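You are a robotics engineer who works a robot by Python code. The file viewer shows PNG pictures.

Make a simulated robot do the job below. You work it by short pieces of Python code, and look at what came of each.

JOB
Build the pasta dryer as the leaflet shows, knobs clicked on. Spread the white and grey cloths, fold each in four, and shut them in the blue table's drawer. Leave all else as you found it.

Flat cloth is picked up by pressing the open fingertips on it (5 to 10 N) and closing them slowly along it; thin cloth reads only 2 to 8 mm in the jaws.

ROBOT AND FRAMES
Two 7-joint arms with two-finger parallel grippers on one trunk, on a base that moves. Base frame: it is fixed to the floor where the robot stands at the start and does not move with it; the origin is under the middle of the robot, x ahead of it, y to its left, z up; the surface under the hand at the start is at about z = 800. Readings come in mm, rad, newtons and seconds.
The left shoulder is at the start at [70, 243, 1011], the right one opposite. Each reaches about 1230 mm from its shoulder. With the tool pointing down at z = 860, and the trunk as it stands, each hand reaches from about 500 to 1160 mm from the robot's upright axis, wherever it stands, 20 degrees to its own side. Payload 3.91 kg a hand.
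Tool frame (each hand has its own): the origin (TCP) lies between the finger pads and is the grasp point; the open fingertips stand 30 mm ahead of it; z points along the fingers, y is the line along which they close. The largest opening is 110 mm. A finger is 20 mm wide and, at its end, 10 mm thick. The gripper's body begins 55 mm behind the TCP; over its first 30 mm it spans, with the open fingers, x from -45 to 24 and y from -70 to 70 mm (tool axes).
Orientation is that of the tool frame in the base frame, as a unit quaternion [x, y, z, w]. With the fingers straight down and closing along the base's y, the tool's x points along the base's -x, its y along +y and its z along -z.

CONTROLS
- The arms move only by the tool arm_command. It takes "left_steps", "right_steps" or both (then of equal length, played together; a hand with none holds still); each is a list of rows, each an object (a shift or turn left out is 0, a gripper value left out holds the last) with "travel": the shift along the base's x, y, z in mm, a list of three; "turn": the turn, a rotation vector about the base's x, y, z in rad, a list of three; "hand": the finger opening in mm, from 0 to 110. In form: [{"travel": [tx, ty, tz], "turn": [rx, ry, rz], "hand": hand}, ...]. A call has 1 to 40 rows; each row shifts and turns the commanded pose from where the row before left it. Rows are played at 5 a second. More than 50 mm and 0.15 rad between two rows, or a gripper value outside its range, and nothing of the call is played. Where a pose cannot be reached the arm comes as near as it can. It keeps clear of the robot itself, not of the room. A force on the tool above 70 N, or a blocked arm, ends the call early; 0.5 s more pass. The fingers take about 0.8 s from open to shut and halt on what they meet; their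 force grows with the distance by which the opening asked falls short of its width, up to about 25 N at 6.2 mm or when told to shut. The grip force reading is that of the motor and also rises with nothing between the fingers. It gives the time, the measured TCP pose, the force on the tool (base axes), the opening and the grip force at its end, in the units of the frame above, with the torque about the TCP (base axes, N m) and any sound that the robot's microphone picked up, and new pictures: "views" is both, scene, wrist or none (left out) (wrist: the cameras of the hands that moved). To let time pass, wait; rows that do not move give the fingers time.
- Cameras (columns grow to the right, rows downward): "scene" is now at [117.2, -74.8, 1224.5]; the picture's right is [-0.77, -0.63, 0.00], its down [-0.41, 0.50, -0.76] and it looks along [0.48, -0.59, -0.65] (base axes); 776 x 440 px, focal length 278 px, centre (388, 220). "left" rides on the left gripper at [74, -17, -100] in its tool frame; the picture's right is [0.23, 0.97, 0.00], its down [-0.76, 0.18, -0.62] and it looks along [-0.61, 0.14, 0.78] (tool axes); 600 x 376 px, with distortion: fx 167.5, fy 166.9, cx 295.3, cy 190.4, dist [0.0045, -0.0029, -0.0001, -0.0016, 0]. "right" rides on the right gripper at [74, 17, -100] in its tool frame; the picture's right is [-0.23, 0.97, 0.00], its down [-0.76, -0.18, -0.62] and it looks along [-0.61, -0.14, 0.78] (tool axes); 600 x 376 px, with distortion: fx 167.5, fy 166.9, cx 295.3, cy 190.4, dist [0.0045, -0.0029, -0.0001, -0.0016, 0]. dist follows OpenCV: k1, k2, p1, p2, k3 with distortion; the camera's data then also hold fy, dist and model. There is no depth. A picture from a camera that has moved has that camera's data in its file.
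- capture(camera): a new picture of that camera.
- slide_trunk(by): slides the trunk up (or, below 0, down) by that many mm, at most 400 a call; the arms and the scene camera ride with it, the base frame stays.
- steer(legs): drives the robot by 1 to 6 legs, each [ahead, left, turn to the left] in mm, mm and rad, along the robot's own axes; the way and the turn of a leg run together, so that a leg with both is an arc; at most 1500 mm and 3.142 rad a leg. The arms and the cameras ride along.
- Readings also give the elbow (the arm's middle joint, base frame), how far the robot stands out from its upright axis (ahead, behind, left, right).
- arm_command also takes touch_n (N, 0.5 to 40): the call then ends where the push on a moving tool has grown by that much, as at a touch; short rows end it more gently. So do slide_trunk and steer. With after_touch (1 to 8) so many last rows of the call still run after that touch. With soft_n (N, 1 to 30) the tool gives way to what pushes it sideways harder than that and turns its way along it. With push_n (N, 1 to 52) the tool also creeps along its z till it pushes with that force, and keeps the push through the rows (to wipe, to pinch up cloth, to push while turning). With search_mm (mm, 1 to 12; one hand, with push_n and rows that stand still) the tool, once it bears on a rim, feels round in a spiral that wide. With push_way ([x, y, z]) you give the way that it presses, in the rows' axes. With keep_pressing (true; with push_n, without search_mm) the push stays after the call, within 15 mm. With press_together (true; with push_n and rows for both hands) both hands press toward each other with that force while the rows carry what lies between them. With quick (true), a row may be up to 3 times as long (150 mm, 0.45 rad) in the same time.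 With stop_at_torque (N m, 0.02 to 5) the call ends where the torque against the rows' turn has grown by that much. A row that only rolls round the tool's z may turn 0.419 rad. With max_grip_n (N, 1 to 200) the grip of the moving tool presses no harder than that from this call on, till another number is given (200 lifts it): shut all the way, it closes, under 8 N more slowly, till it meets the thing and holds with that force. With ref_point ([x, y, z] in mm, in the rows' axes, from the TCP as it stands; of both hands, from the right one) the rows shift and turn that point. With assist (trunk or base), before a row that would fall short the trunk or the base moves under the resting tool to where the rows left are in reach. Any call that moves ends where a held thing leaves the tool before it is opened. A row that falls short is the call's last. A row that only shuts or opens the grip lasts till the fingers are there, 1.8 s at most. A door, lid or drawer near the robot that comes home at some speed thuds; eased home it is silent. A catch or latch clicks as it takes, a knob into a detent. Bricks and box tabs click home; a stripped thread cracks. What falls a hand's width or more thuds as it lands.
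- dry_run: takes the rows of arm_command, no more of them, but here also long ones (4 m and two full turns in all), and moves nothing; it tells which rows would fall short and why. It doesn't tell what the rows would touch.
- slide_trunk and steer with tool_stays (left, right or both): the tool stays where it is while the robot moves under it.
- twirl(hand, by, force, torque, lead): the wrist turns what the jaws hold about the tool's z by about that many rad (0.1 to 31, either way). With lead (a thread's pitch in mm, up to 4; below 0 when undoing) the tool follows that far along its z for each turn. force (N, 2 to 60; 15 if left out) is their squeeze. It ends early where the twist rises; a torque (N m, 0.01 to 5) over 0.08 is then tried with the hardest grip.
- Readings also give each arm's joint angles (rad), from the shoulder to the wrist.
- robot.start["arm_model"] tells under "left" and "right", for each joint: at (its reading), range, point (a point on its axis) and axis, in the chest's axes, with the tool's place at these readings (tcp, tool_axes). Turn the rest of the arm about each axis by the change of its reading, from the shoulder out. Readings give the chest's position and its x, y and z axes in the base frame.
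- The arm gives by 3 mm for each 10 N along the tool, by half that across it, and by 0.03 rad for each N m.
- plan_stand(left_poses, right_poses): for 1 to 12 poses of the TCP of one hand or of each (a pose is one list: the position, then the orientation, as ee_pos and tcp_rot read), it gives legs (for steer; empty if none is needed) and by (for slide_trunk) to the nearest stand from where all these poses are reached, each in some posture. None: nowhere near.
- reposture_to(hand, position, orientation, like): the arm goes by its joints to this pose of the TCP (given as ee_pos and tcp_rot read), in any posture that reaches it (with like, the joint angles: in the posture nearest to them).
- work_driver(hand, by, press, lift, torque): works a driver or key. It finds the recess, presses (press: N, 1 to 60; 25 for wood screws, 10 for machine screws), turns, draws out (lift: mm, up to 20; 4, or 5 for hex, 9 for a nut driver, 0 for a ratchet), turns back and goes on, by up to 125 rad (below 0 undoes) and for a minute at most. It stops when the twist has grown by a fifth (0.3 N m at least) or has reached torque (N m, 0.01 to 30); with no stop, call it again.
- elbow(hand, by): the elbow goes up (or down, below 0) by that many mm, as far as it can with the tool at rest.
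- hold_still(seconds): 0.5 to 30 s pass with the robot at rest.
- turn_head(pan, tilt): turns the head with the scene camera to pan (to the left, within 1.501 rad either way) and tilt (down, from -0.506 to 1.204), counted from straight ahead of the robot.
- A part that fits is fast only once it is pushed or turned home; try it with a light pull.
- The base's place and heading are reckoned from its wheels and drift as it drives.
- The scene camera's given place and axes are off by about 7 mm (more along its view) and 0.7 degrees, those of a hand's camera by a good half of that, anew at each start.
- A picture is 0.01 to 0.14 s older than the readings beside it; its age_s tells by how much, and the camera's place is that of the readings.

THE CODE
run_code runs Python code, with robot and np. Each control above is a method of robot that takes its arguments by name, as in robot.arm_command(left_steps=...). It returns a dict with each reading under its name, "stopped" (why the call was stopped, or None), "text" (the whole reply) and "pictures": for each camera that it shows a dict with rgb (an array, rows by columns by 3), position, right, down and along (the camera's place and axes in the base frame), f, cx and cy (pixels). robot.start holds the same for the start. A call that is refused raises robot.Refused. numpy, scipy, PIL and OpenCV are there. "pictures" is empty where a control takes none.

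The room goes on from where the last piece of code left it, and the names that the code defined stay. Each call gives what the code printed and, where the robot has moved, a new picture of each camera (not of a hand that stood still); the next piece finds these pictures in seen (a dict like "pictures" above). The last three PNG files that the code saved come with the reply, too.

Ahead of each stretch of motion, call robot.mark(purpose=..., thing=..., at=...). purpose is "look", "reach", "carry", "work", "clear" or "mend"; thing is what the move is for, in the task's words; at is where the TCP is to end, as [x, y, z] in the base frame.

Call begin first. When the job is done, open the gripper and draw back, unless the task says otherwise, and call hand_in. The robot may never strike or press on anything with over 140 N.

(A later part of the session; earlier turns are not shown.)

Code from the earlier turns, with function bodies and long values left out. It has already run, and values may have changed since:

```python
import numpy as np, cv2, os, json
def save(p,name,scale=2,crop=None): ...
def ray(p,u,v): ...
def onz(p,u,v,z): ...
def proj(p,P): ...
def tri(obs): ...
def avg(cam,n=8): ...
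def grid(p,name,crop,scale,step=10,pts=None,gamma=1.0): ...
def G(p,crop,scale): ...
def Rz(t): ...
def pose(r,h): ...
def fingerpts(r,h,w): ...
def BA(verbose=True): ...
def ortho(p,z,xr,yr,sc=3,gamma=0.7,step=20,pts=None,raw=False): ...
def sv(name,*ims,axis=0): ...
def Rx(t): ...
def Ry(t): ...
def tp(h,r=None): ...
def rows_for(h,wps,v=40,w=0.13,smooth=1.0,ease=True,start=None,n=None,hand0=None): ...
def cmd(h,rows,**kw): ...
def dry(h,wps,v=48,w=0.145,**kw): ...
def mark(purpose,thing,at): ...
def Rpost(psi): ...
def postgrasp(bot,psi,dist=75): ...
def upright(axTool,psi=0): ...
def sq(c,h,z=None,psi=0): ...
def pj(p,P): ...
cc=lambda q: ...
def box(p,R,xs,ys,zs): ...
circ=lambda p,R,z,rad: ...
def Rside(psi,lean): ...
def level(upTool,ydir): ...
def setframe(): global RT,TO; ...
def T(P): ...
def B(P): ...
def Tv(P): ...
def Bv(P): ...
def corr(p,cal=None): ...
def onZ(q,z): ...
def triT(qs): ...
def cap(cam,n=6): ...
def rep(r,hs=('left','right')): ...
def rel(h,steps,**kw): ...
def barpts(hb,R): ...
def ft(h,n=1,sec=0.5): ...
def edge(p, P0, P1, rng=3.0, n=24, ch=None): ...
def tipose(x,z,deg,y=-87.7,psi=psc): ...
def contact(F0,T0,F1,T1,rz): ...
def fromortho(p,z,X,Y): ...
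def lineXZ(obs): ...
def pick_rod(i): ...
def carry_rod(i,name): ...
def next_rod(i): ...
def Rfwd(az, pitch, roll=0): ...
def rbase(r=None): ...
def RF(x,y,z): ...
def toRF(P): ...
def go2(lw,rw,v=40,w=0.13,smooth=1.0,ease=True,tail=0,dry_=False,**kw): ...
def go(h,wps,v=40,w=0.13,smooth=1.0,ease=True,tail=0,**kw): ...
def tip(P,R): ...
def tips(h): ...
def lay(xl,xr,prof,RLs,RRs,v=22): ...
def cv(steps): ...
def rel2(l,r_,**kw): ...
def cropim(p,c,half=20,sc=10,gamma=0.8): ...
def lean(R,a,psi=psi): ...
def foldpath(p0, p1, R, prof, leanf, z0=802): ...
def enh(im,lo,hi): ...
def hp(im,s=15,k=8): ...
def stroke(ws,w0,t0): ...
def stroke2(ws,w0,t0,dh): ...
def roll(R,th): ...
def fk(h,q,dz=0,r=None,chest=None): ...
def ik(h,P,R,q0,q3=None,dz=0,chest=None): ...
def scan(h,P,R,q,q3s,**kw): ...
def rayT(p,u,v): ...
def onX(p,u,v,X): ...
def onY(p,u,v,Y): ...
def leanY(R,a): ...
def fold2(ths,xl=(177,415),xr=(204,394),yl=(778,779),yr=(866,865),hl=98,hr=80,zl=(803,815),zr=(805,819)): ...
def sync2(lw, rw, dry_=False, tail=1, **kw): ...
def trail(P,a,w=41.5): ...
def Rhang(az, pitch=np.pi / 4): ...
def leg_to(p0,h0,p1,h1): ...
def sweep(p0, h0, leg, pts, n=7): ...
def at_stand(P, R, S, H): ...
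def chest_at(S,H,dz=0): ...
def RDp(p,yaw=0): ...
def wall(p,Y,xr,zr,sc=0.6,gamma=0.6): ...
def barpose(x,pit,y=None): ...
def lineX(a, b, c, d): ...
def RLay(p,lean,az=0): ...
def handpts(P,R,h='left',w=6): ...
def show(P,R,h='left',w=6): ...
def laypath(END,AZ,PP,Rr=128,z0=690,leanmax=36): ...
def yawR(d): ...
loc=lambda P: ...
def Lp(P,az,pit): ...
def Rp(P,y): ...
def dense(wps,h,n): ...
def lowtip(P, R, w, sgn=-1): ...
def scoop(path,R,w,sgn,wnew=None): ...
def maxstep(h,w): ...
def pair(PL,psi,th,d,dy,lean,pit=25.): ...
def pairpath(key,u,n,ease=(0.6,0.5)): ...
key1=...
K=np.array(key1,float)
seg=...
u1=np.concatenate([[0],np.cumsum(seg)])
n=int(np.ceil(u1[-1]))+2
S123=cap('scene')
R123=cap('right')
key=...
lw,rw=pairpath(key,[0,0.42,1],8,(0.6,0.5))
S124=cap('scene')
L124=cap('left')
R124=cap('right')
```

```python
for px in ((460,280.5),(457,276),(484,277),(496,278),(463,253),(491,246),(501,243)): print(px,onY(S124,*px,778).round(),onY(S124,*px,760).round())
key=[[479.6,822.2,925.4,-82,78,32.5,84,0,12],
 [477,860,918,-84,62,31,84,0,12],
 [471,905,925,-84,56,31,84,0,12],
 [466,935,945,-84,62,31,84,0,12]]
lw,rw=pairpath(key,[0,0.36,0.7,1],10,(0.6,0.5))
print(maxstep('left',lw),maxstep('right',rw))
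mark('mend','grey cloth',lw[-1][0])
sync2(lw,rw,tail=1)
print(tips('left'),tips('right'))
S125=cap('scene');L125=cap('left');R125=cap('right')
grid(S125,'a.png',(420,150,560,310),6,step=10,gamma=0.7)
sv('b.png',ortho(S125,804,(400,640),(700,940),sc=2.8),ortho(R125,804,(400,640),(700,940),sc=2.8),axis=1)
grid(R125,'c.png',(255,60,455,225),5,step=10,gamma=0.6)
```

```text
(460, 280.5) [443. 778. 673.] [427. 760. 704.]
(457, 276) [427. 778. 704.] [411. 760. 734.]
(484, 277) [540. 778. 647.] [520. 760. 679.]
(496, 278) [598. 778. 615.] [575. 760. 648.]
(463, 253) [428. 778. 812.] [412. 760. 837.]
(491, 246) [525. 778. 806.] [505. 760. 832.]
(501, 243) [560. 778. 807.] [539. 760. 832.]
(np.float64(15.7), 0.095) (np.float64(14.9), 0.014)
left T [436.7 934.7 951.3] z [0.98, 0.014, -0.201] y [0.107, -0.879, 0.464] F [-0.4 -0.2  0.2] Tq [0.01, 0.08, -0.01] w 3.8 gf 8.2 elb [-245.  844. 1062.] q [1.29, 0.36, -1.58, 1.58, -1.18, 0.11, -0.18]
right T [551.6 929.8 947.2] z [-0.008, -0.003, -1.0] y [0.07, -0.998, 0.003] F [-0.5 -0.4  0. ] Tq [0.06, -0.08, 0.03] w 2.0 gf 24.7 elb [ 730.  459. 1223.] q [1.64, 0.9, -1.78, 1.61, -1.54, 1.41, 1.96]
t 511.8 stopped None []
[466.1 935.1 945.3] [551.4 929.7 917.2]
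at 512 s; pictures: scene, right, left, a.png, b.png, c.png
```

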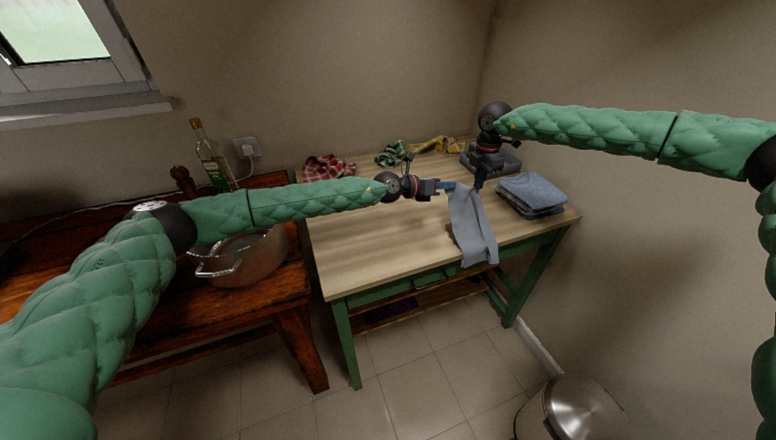

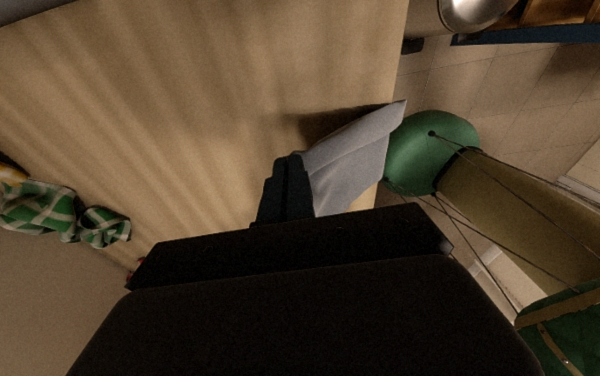

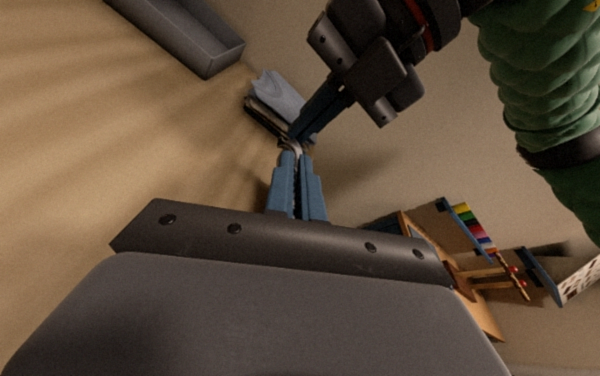

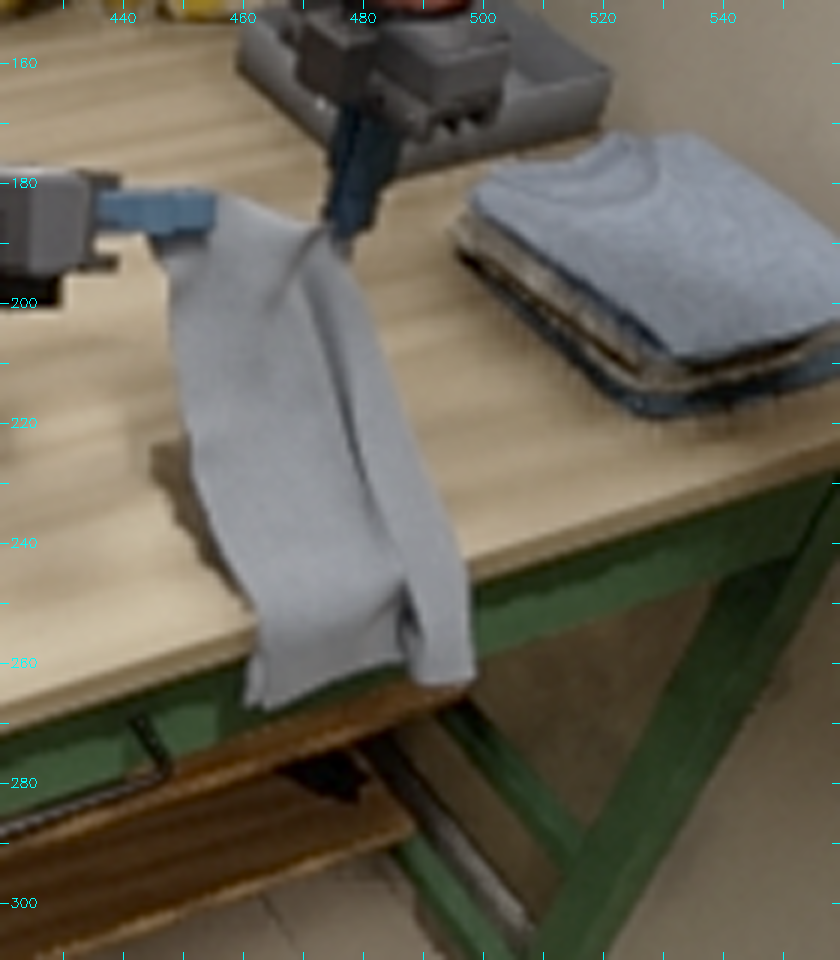

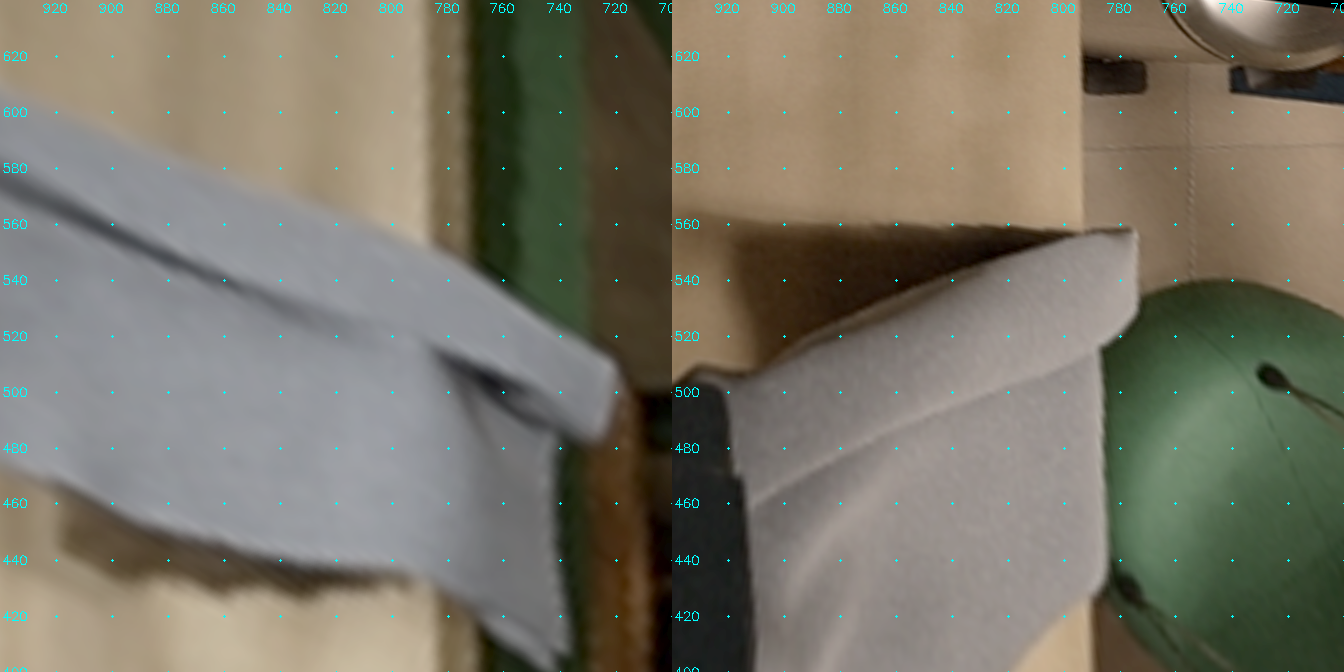

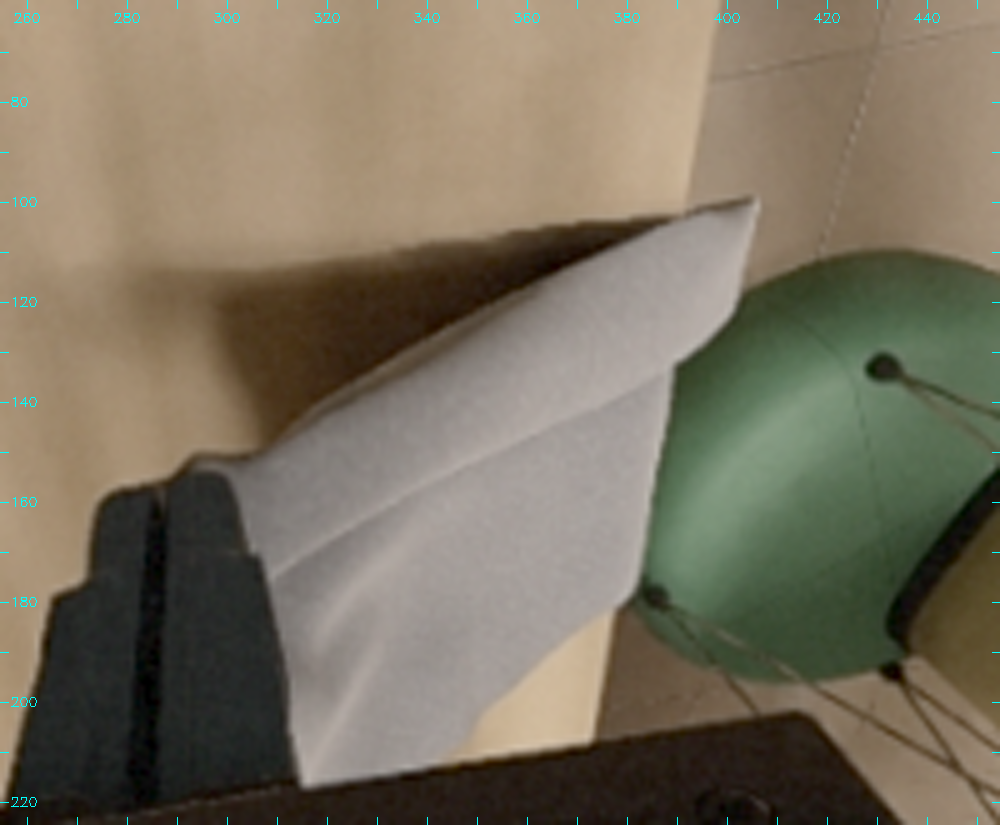

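```python
key=[[466.1,935.1,945.3,-84,62,31,84.5,0,12],
 [458,935,970,-77,70,30,84,0,12],
 [440,922,990,-66,78,30,84,0,12]]
lw,rw=pairpath(key,[0,0.5,1],6,(0.6,0.6))
print(maxstep('left',lw),maxstep('right',rw))
mark('mend','grey cloth',lw[-1][0])
sync2(lw,rw,tail=1)
print(tips('left'),tips('right'))
S126=cap('scene');L126=cap('left');R126=cap('right')
grid(S126,'a.png',(410,140,550,290),6.5,step=10,gamma=0.7)
sv('b.png',ortho(S126,804,(380,620),(700,940),sc=2.8),ortho(R126,804,(380,620),(700,940),sc=2.8),axis=1)
grid(R126,'c.png',(255,60,455,225),5,step=10,gamma=0.6)
```

```text
(np.float64(13.1), 0.084) (np.float64(12.0), 0.077)
left T [413.  911.  997.4] z [0.924, 0.32, -0.208] y [0.361, -0.911, 0.198] F [-0.2 -0.   0.3] Tq [-0.02, 0.07, -0.02] w 3.5 gf 8.3 elb [-160.  840. 1357.] q [1.9, 0.18, -2.29, 1.8, -0.57, -0.62, -0.38]
right T [519.8 949.9 991.1] z [-0.001, 0.008, -1.0] y [0.371, -0.929, -0.008] F [-0.2 -0.5  0. ] Tq [0.06, -0.04, -0.01] w 1.8 gf 24.5 elb [ 716.  483. 1239.] q [1.67, 0.85, -1.74, 1.6, -1.52, 1.46, 1.69]
t 514.2 stopped None []
[440.7 920.7 991.2] [519.8 950.2 961.1]
at 514 s; pictures: scene, right, left, a.png, b.png, c.png
```

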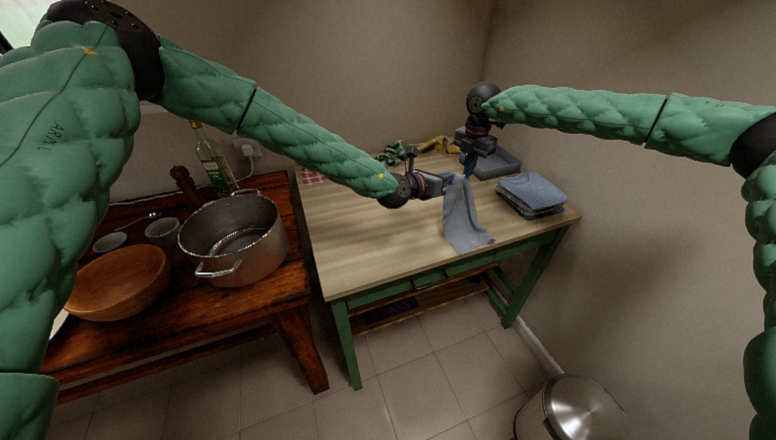

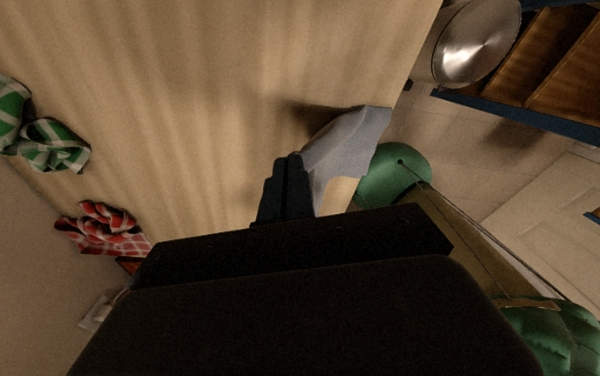

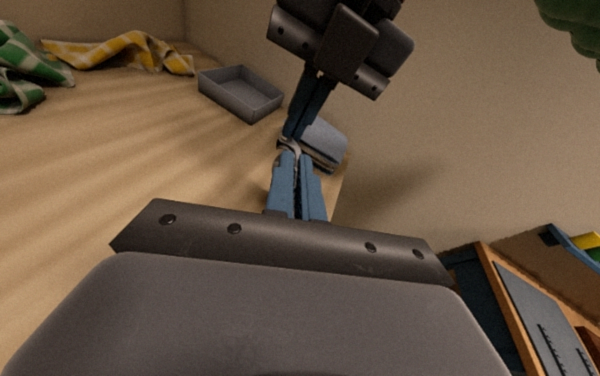

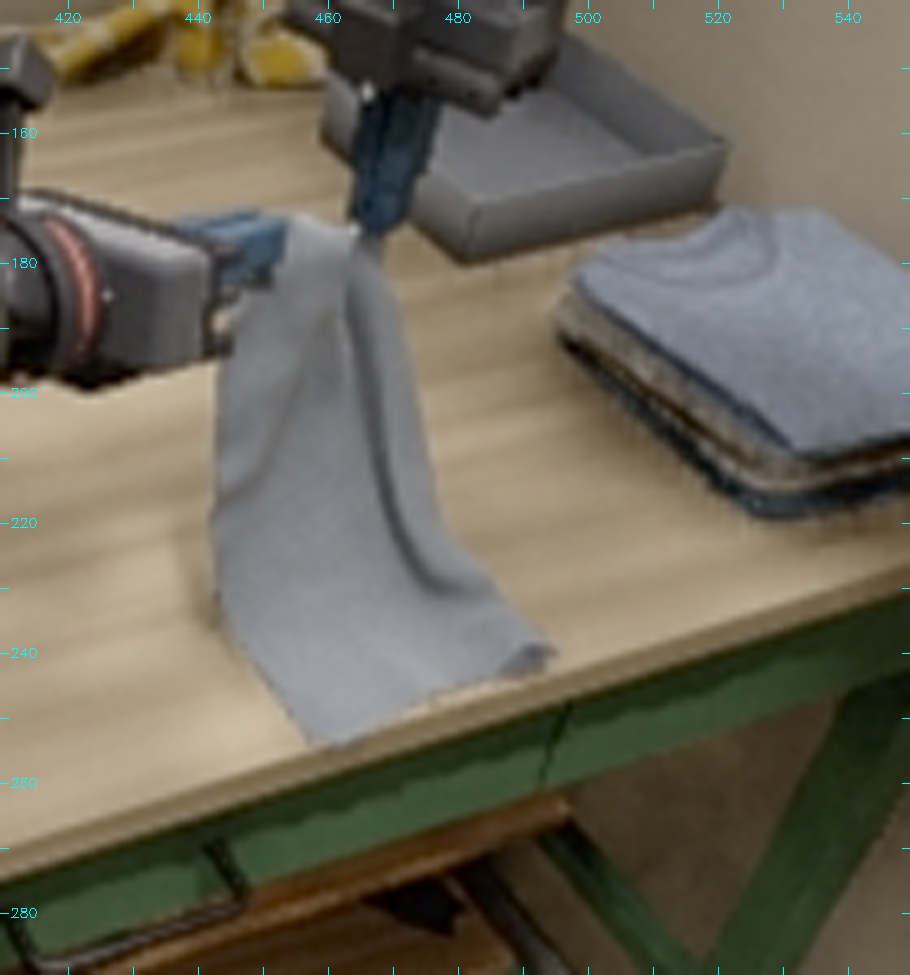

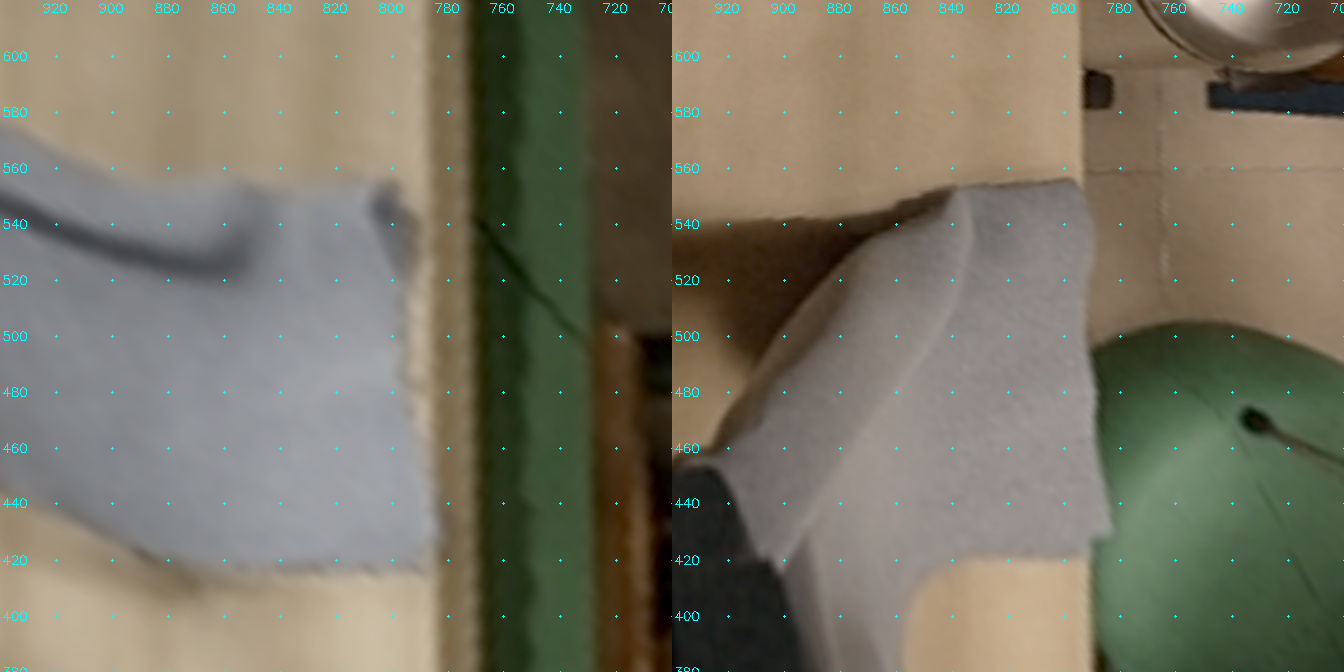

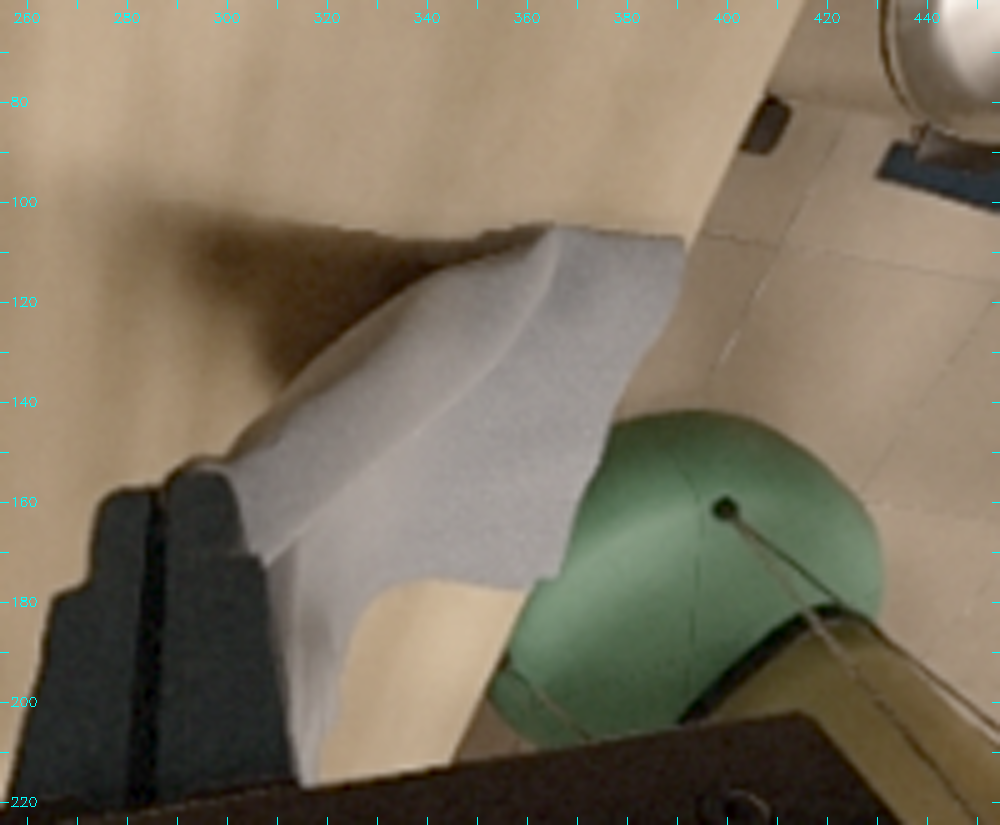

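```python
key=[[440.7,920.7,991.2,-66,78,30.7,84,0,12],
 [398,906,993,-48,78,30,84,0,12],
 [352,878,993,-32,78,30,84,0,12],
 [312,852,992,-22,78,30,84,0,12]]
lw,rw=pairpath(key,[0,0.34,0.68,1],12,(0.6,0.5))
print(maxstep('left',lw),maxstep('right',rw))
mark('mend','grey cloth',lw[-1][0])
sync2(lw,rw,tail=1)
print(tips('left'),tips('right'))
S127=cap('scene');L127=cap('left');R127=cap('right')
grid(S127,'a.png',(370,150,510,300),6.5,step=10,gamma=0.7)
sv('b.png',ortho(S127,804,(280,520),(700,940),sc=2.8),ortho(R127,804,(280,520),(700,940),sc=2.8),axis=1)
grid(R127,'c.png',(255,60,455,225),5,step=10,gamma=0.6)
```

```text
(np.float64(14.4), 0.085) (np.float64(17.5), 0.085)
left T [298.2 826.8 997.8] z [0.44, 0.874, -0.204] y [0.893, -0.403, 0.202] F [0.2 0.7 0.1] Tq [-0.02, 0.04, -0.05] w 3.5 gf 7.9 elb [-145.  843. 1341.] q [1.86, 0.16, -2.2, 2.15, 0.17, -1.55, -0.72]
right T [348.9 927.7 992.5] z [0.007, -0.002, -1.0] y [0.913, -0.408, 0.007] F [-0.1 -0.4  0. ] Tq [0.06, -0.05, -0.01] w 1.8 gf 25.1 elb [ 672.  545. 1247.] q [1.68, 0.7, -1.74, 1.76, -1.52, 1.46, 1.22]
t 517.1 stopped None []
[311.4 853.  991.7] [349.1 927.7 962.5]
at 517 s; pictures: scene, right, left, a.png, b.png, c.png
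```

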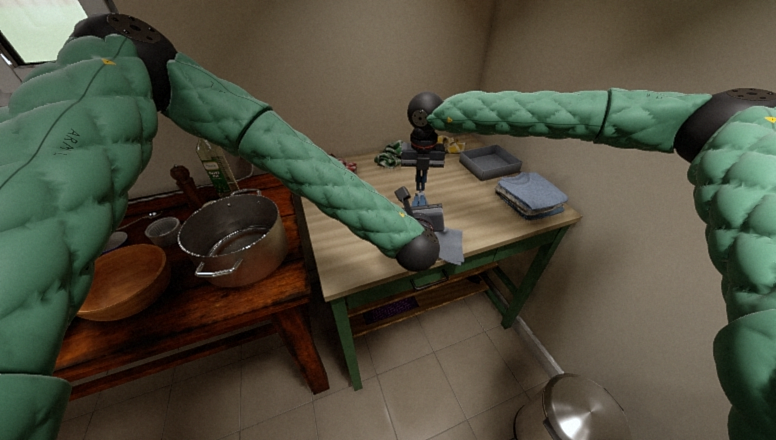

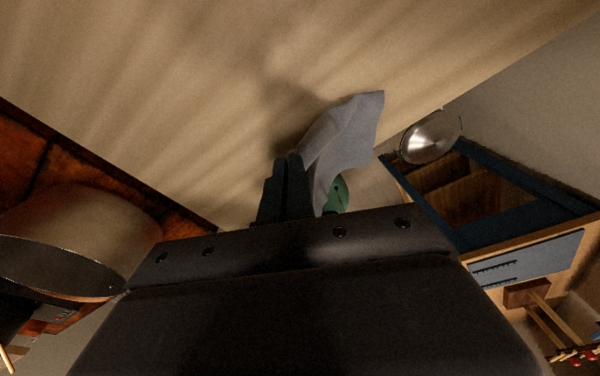

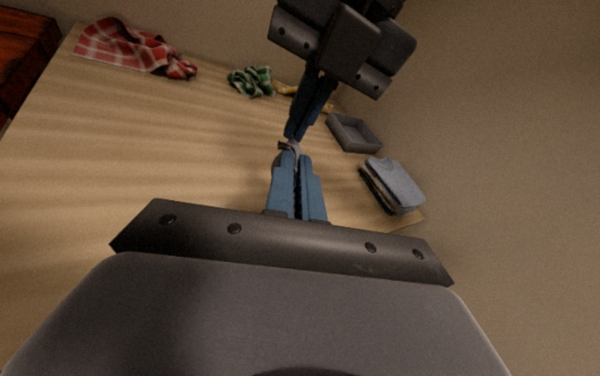

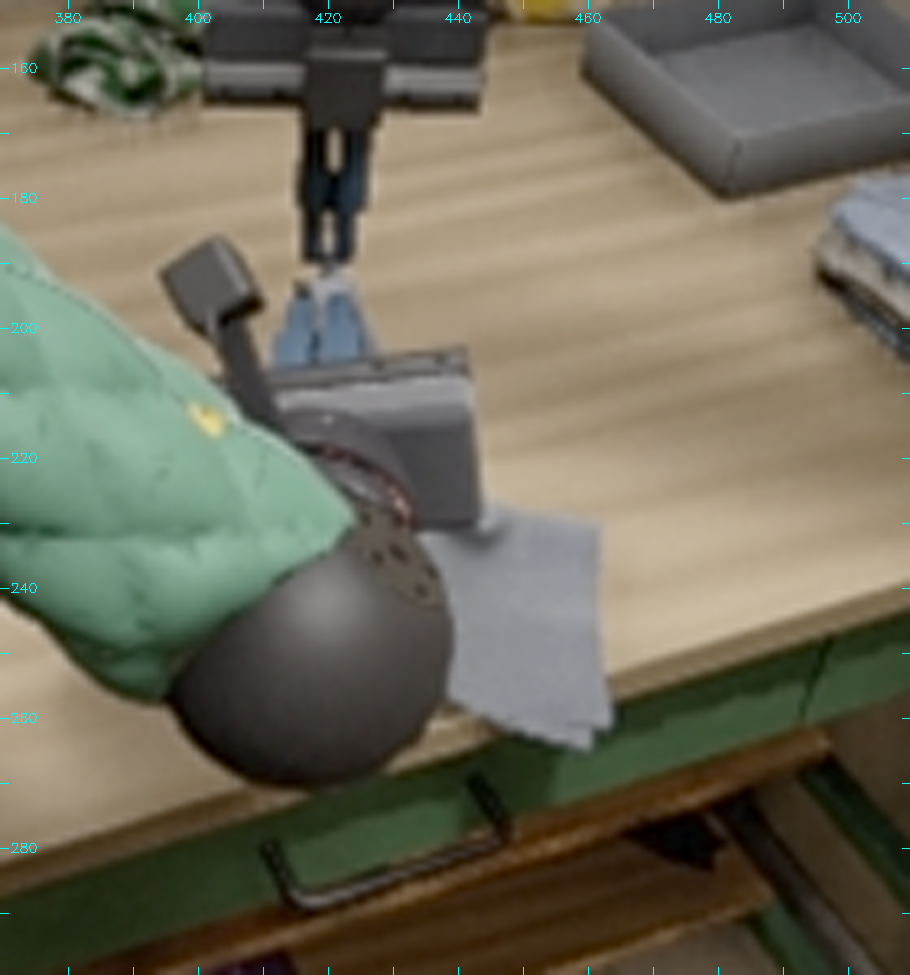

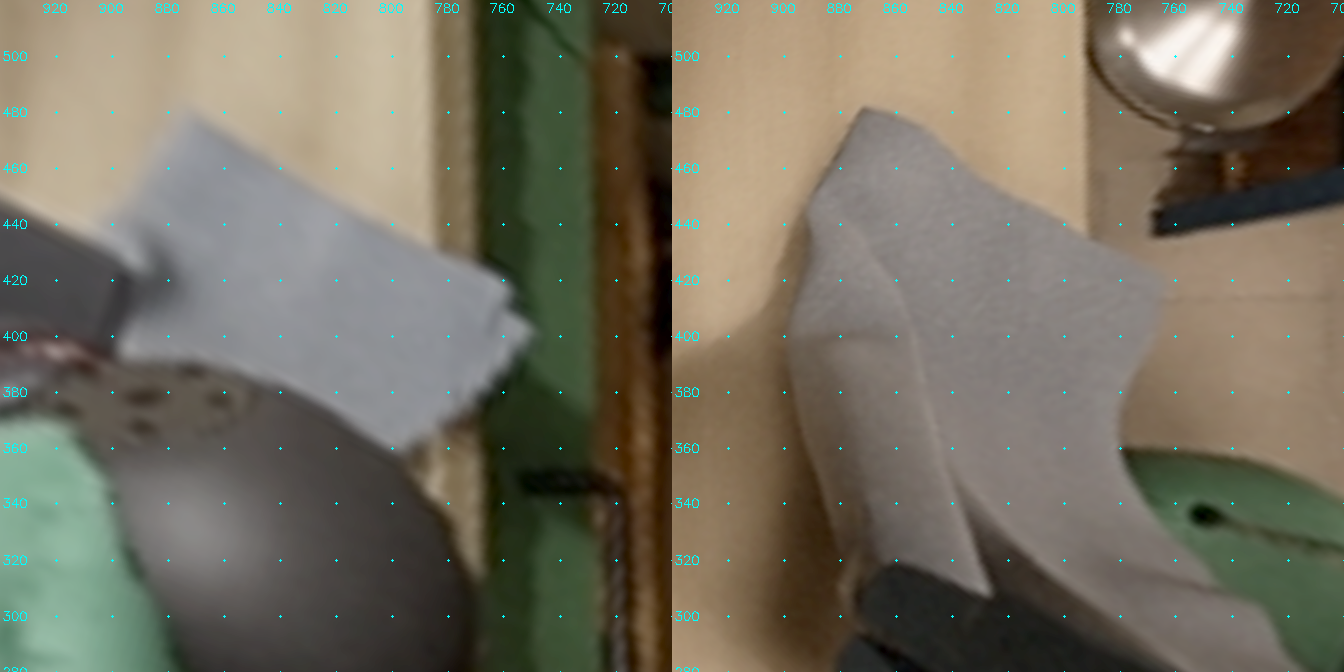

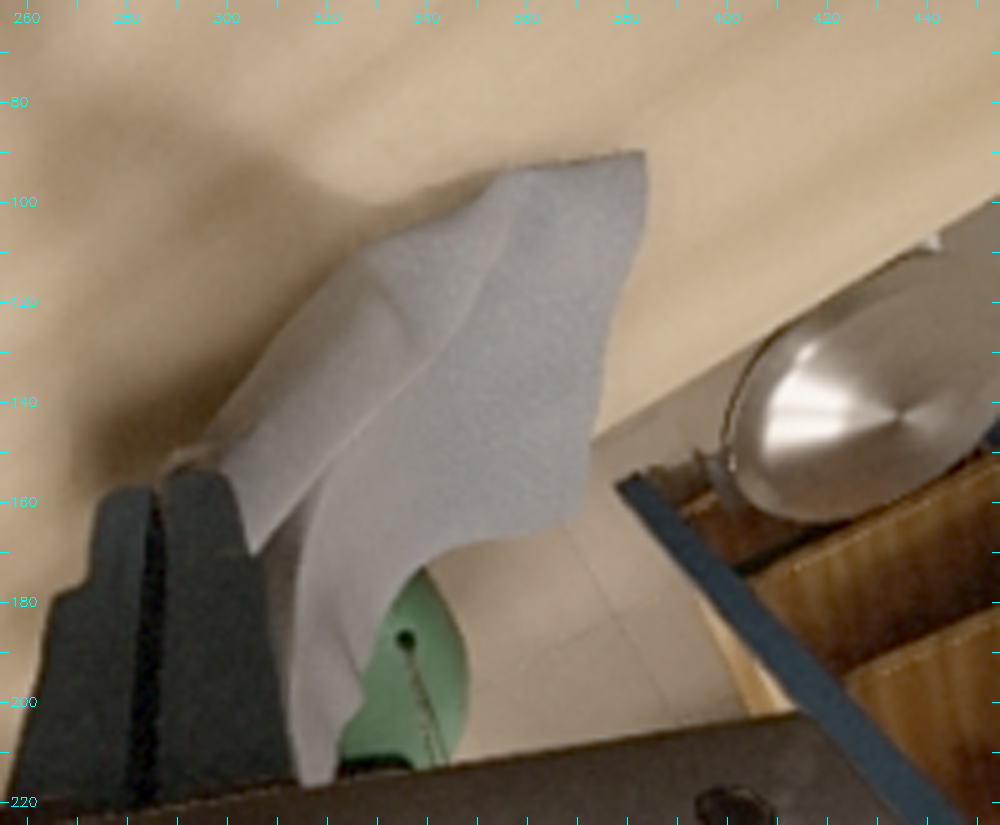

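```python
print('open top',triT([(S127,463.6,261.3),(R127,370.5,162)]))
print('crease',triT([(S127,461.8,230),(R127,383.6,90)]),onZ((S127,461.8,230),804),onZ((R127,383.6,90),804))
print('bottom layer corner',[onZ((S127,460,264.8),z).round().tolist() for z in (800,792,784)])
C0=np.array([423.,760,802]);PSI=-28.
def LH(l,h,t=32,C=None,psi=None):
    C=C0 if C is None else C;a=np.radians(PSI if psi is None else psi)
    return C+l*np.array([-np.cos(a),-np.sin(a),0])+t*np.array([-np.sin(a),np.cos(a),0])+np.array([0,0,h])
key=[[311.4,853,991.7,-22,78,30,83.5,0,12],
 [*LH(172,140),PSI,78,30,84,0.15,14],
 [*LH(172,106),PSI,80,28,85,0.3,18],
 [*LH(135,104),PSI,95,22,86,0.42,23],
 [*LH(75,92),PSI,122,20,87,0.55,25],
 [*LH(34,60),PSI,150,22,88,0.68,25]]
K=np.array(key,float);seg=np.maximum(np.linalg.norm(np.diff(K[:,:3],axis=0),axis=1)/14,np.hypot(np.diff(K[:,8]),np.diff(K[:,4]))/6.6)
u1=np.concatenate([[0],np.cumsum(seg)]);n=int(np.ceil(u1[-1]))+1
lw,rw=pairpath(key,u1/u1[-1],n,(0.6,0.6))
print(n,maxstep('left',lw),maxstep('right',rw))
for a,b in list(zip(lw,rw))[::2]: print((a[0]+30*a[1][:,2]).round(),(b[0]+30*b[1][:,2]).round())
for i in (7,11,15,n-1): show(lw[i][0],lw[i][1],'left');show(rw[i][0],rw[i][1],'right')
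sync2(lw,rw,dry_=True)
```

```text
open top (array([421. , 761. , 799.2]), [array([-0.,  0.]), array([ 0., -0.])])
crease (array([480.8, 872.1, 805.5]), [array([ 0.2, -0.1]), array([-0.5,  0.1])]) [481.  873.4 804. ] [481.9 871.2 804. ]
bottom layer corner [[404.0, 753.0, 800.0], [409.0, 758.0, 792.0], [413.0, 763.0, 784.0]]
19 (np.float64(16.9), 0.119) (np.float64(17.1), 0.063)
[306. 857. 985.] [345. 931. 956.]
[291. 866. 962.] [334. 938. 933.]
[286. 869. 937.] [331. 940. 907.]
[286. 869. 908.] [330. 942. 881.]
[307. 858. 907.] [347. 934. 883.]
[334. 844. 904.] [370. 922. 883.]
[358. 831. 899.] [392. 911. 880.]
[379. 820. 891.] [409. 902. 874.]
[396. 810. 877.] [423. 895. 863.]
[408. 804. 862.] [432. 891. 851.]
TCP [277.0, 842.0, 917.0] {'cam': ([191, 768, 994], [243, 827, 1043]), 'body': ([176, 729, 910], [299, 834, 977]), 'box': ([191, 725, 891], [269, 797, 916]), 'tips': ([280, 856, 896], [304, 876, 918])}
TCP [344.0, 935.0, 909.0] {'cam': ([395, 948, 974], [453, 1002, 1020]), 'body': ([303, 873, 943], [431, 972, 1021]), 'box': ([314, 864, 953], [379, 901, 1024]), 'tips': ([319, 925, 877], [350, 955, 886])}
TCP [331.0, 814.0, 914.0] {'cam': ([274, 733, 996], [335, 788, 1052]), 'body': ([230, 700, 902], [356, 811, 990]), 'box': ([233, 704, 890], [303, 782, 929]), 'tips': ([332, 827, 889], [360, 847, 914])}
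TCP [393.0, 910.0, 909.0] {'cam': ([454, 917, 963], [515, 972, 1012]), 'body': ([362, 844, 931], [489, 942, 1022]), 'box': ([372, 833, 946], [440, 872, 1021]), 'tips': ([366, 902, 876], [396, 931, 888])}
TCP [373.0, 792.0, 897.0] {'cam': ([340, 691, 968], [401, 746, 1029]), 'body': ([282, 679, 871], [388, 788, 988]), 'box': ([272, 694, 873], [325, 773, 932]), 'tips': ([375, 805, 870], [401, 824, 899])}
TCP [432.0, 891.0, 894.0] {'cam': ([500, 893, 940], [561, 949, 991]), 'body': ([408, 822, 908], [532, 919, 1007]), 'box': ([417, 810, 925], [486, 849, 1003]), 'tips': ([402, 884, 862], [431, 913, 877])}
TCP [393.0, 781.0, 875.0] {'cam': ([374, 664, 934], [430, 723, 994]), 'body': ([314, 668, 843], [396, 778, 971]), 'box': ([294, 694, 855], [334, 769, 924]), 'tips': ([397, 794, 847], [419, 815, 877])}
TCP [449.0, 882.0, 874.0] {'cam': ([522, 882, 914], [583, 938, 965]), 'body': ([431, 811, 882], [553, 907, 987]), 'box': ([439, 799, 901], [508, 838, 980]), 'tips': ([419, 877, 843], [446, 905, 859])}
every row is in reach
at 517 s; pictures: scene
```

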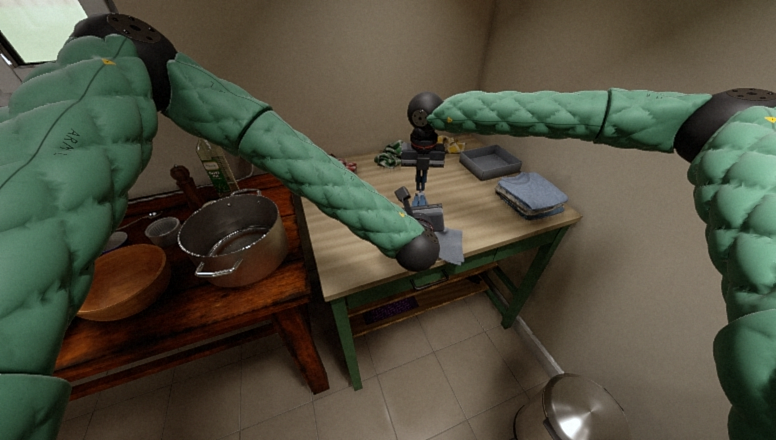

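```python
mark('work','grey cloth',lw[-1][0])
sync2(lw[:7],rw[:7],tail=0)
print(tips('left'),tips('right'))
S128=cap('scene');L128=cap('left');R128=cap('right')
grid(S128,'a.png',(360,170,500,300),7,step=10,gamma=0.7)
sv('b.png',ortho(S128,804,(260,520),(720,980),sc=2.6),ortho(R128,804,(260,520),(720,980),sc=2.6),axis=1)
grid(R128,'c.png',(235,60,475,225),4.2,step=10,gamma=0.6)
```

```text
left T [269.9 844.7 917.5] z [0.522, 0.794, -0.31] y [0.853, -0.492, 0.175] F [-0.1  0.5  0. ] Tq [-0.02, 0.03, -0.06] w 3.5 gf 8.2 elb [-197.  860. 1278.] q [1.74, 0.26, -2.24, 2.12, 0.03, -1.36, -0.8]
right T [337.6 937.2 909.5] z [-0.26, 0.139, -0.956] y [0.829, -0.476, -0.295] F [-0.2 -0.5 -0.3] Tq [0.03, -0.07, 0.0] w 1.8 gf 25.3 elb [ 695.  516. 1177.] q [1.5, 0.77, -1.68, 1.77, -1.56, 1.14, 1.25]
t 519.2 stopped None []
[285.5 868.6 908.2] [329.8 941.4 880.8]
at 519 s; pictures: scene, right, left, a.png, b.png, c.png
```

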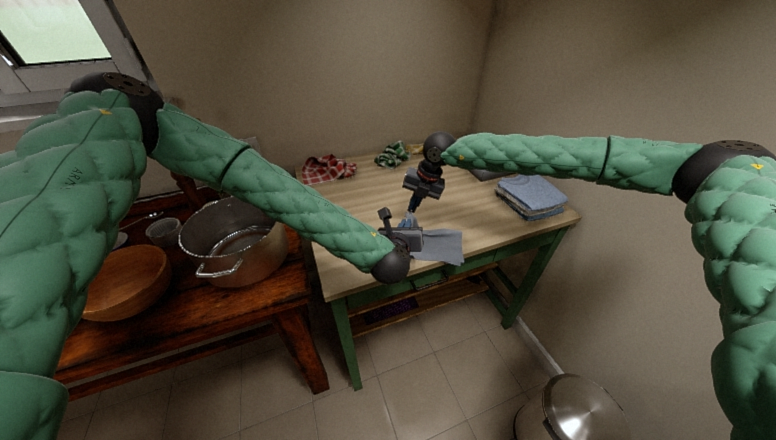

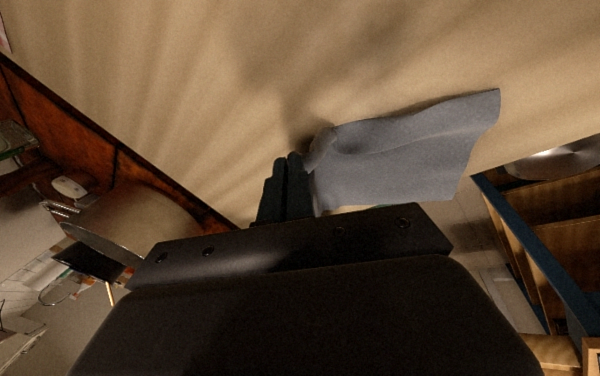

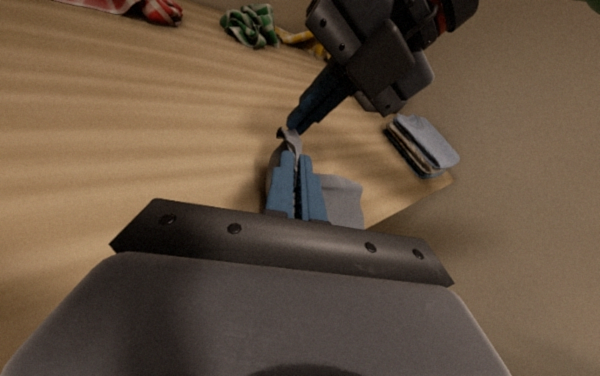

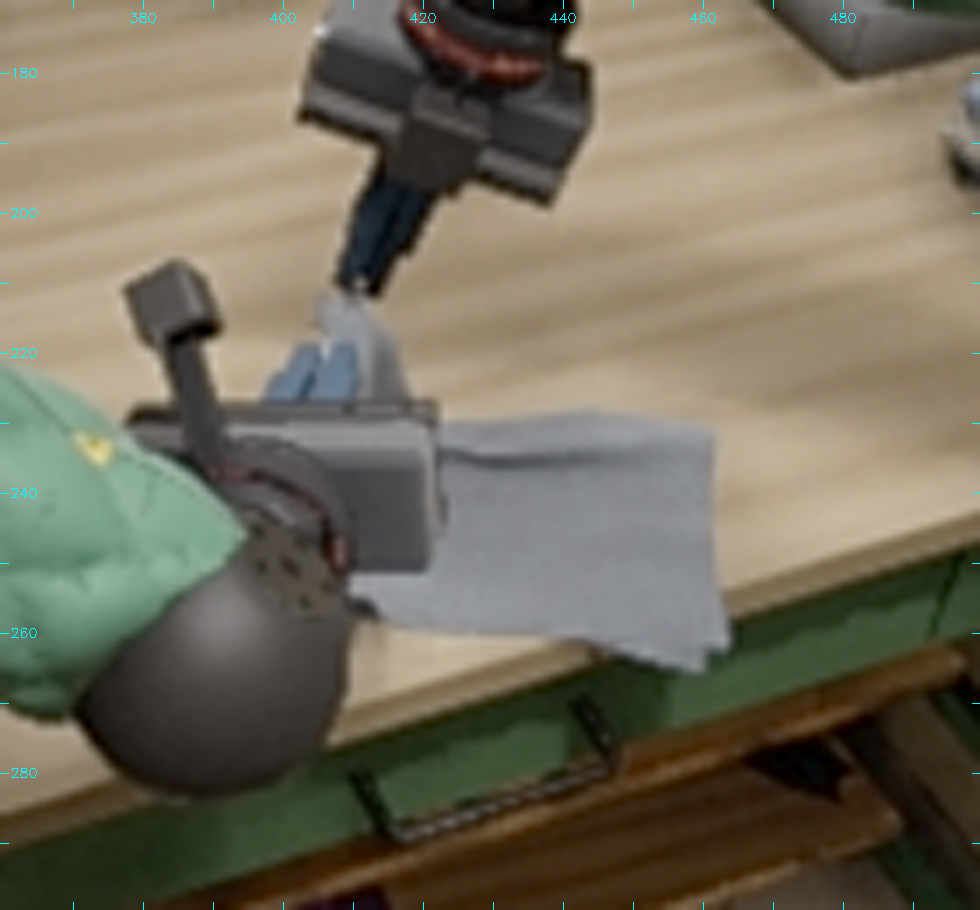

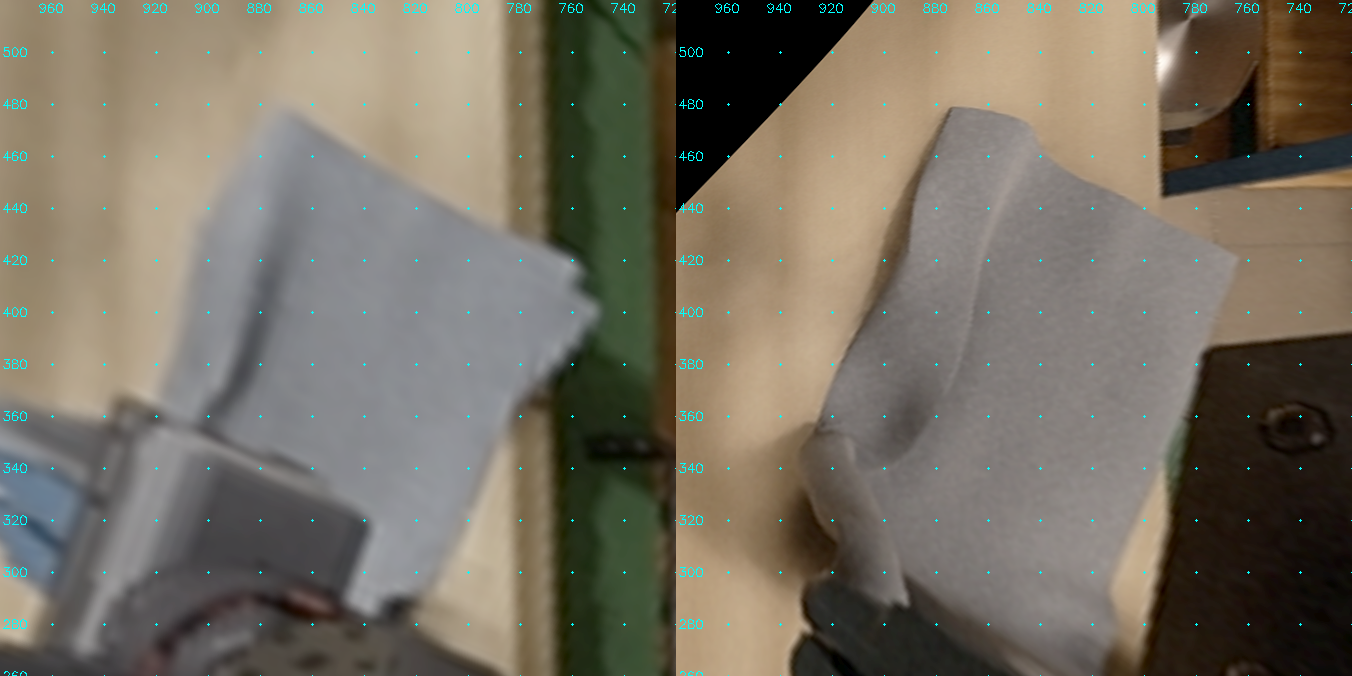

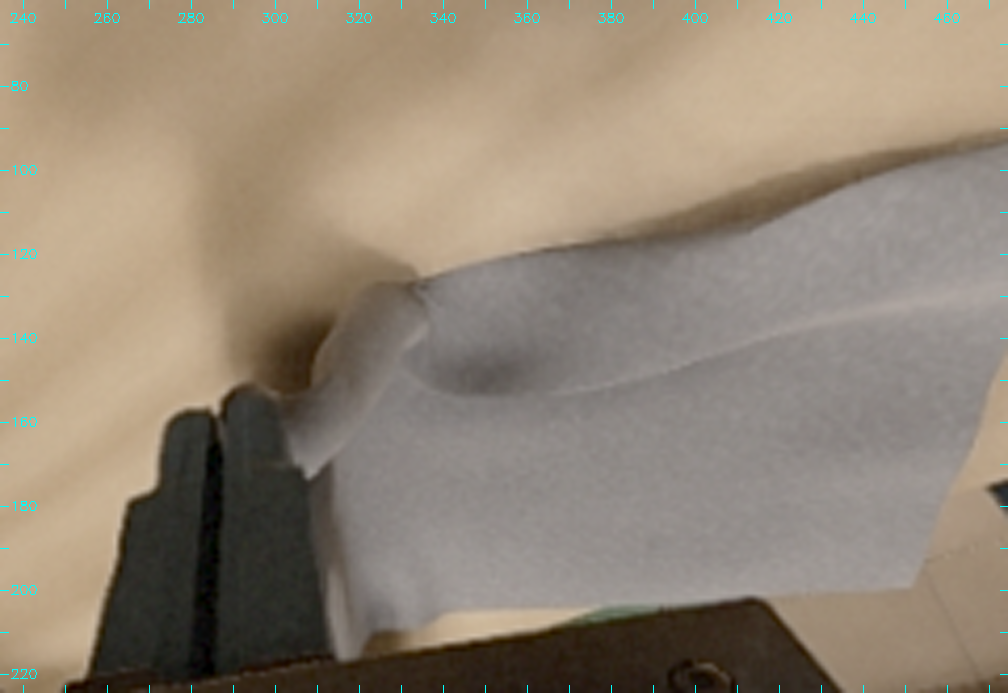

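```python
sync2(lw[7:],rw[7:],tail=1)
print(tips('left'),tips('right'))
S129=cap('scene');L129=cap('left');R129=cap('right')
grid(S129,'a.png',(380,180,510,300),7.5,step=10,gamma=0.7)
sv('b.png',ortho(L129,804,(260,520),(720,980),sc=2.6),ortho(R129,804,(260,520),(720,980),sc=2.6),axis=1)
sv('c.png',cv2.resize((255*(L129['rgb'][40:240,150:450]/255.)**0.7).astype(np.uint8),None,fx=3,fy=3),cv2.resize((255*(R129['rgb'][40:240,200:500]/255.)**0.7).astype(np.uint8),None,fx=3,fy=3))
```

```text
left T [393.5 781.8 874.5] z [0.498, 0.759, -0.419] y [0.219, -0.578, -0.786] F [0.1 0.8 0.4] Tq [-0.05, 0.05, -0.02] w 3.5 gf 7.8 elb [ -14.  815. 1309.] q [1.81, -0.09, -2.29, 1.96, 0.31, -1.33, -1.87]
right T [448.8 881.9 873.9] z [-0.554, 0.297, -0.778] y [0.67, -0.396, -0.628] F [-0.5 -0.6  0. ] Tq [0.02, -0.09, -0.02] w 1.8 gf 24.7 elb [ 761.  376. 1129.] q [1.31, 1.05, -1.57, 1.81, -1.3, 0.84, 0.84]
t 522.4 stopped None []
[408.4 804.6 861.9] [432.2 890.8 850.6]
at 522 s; pictures: scene, right, left, a.png, b.png, c.png
```

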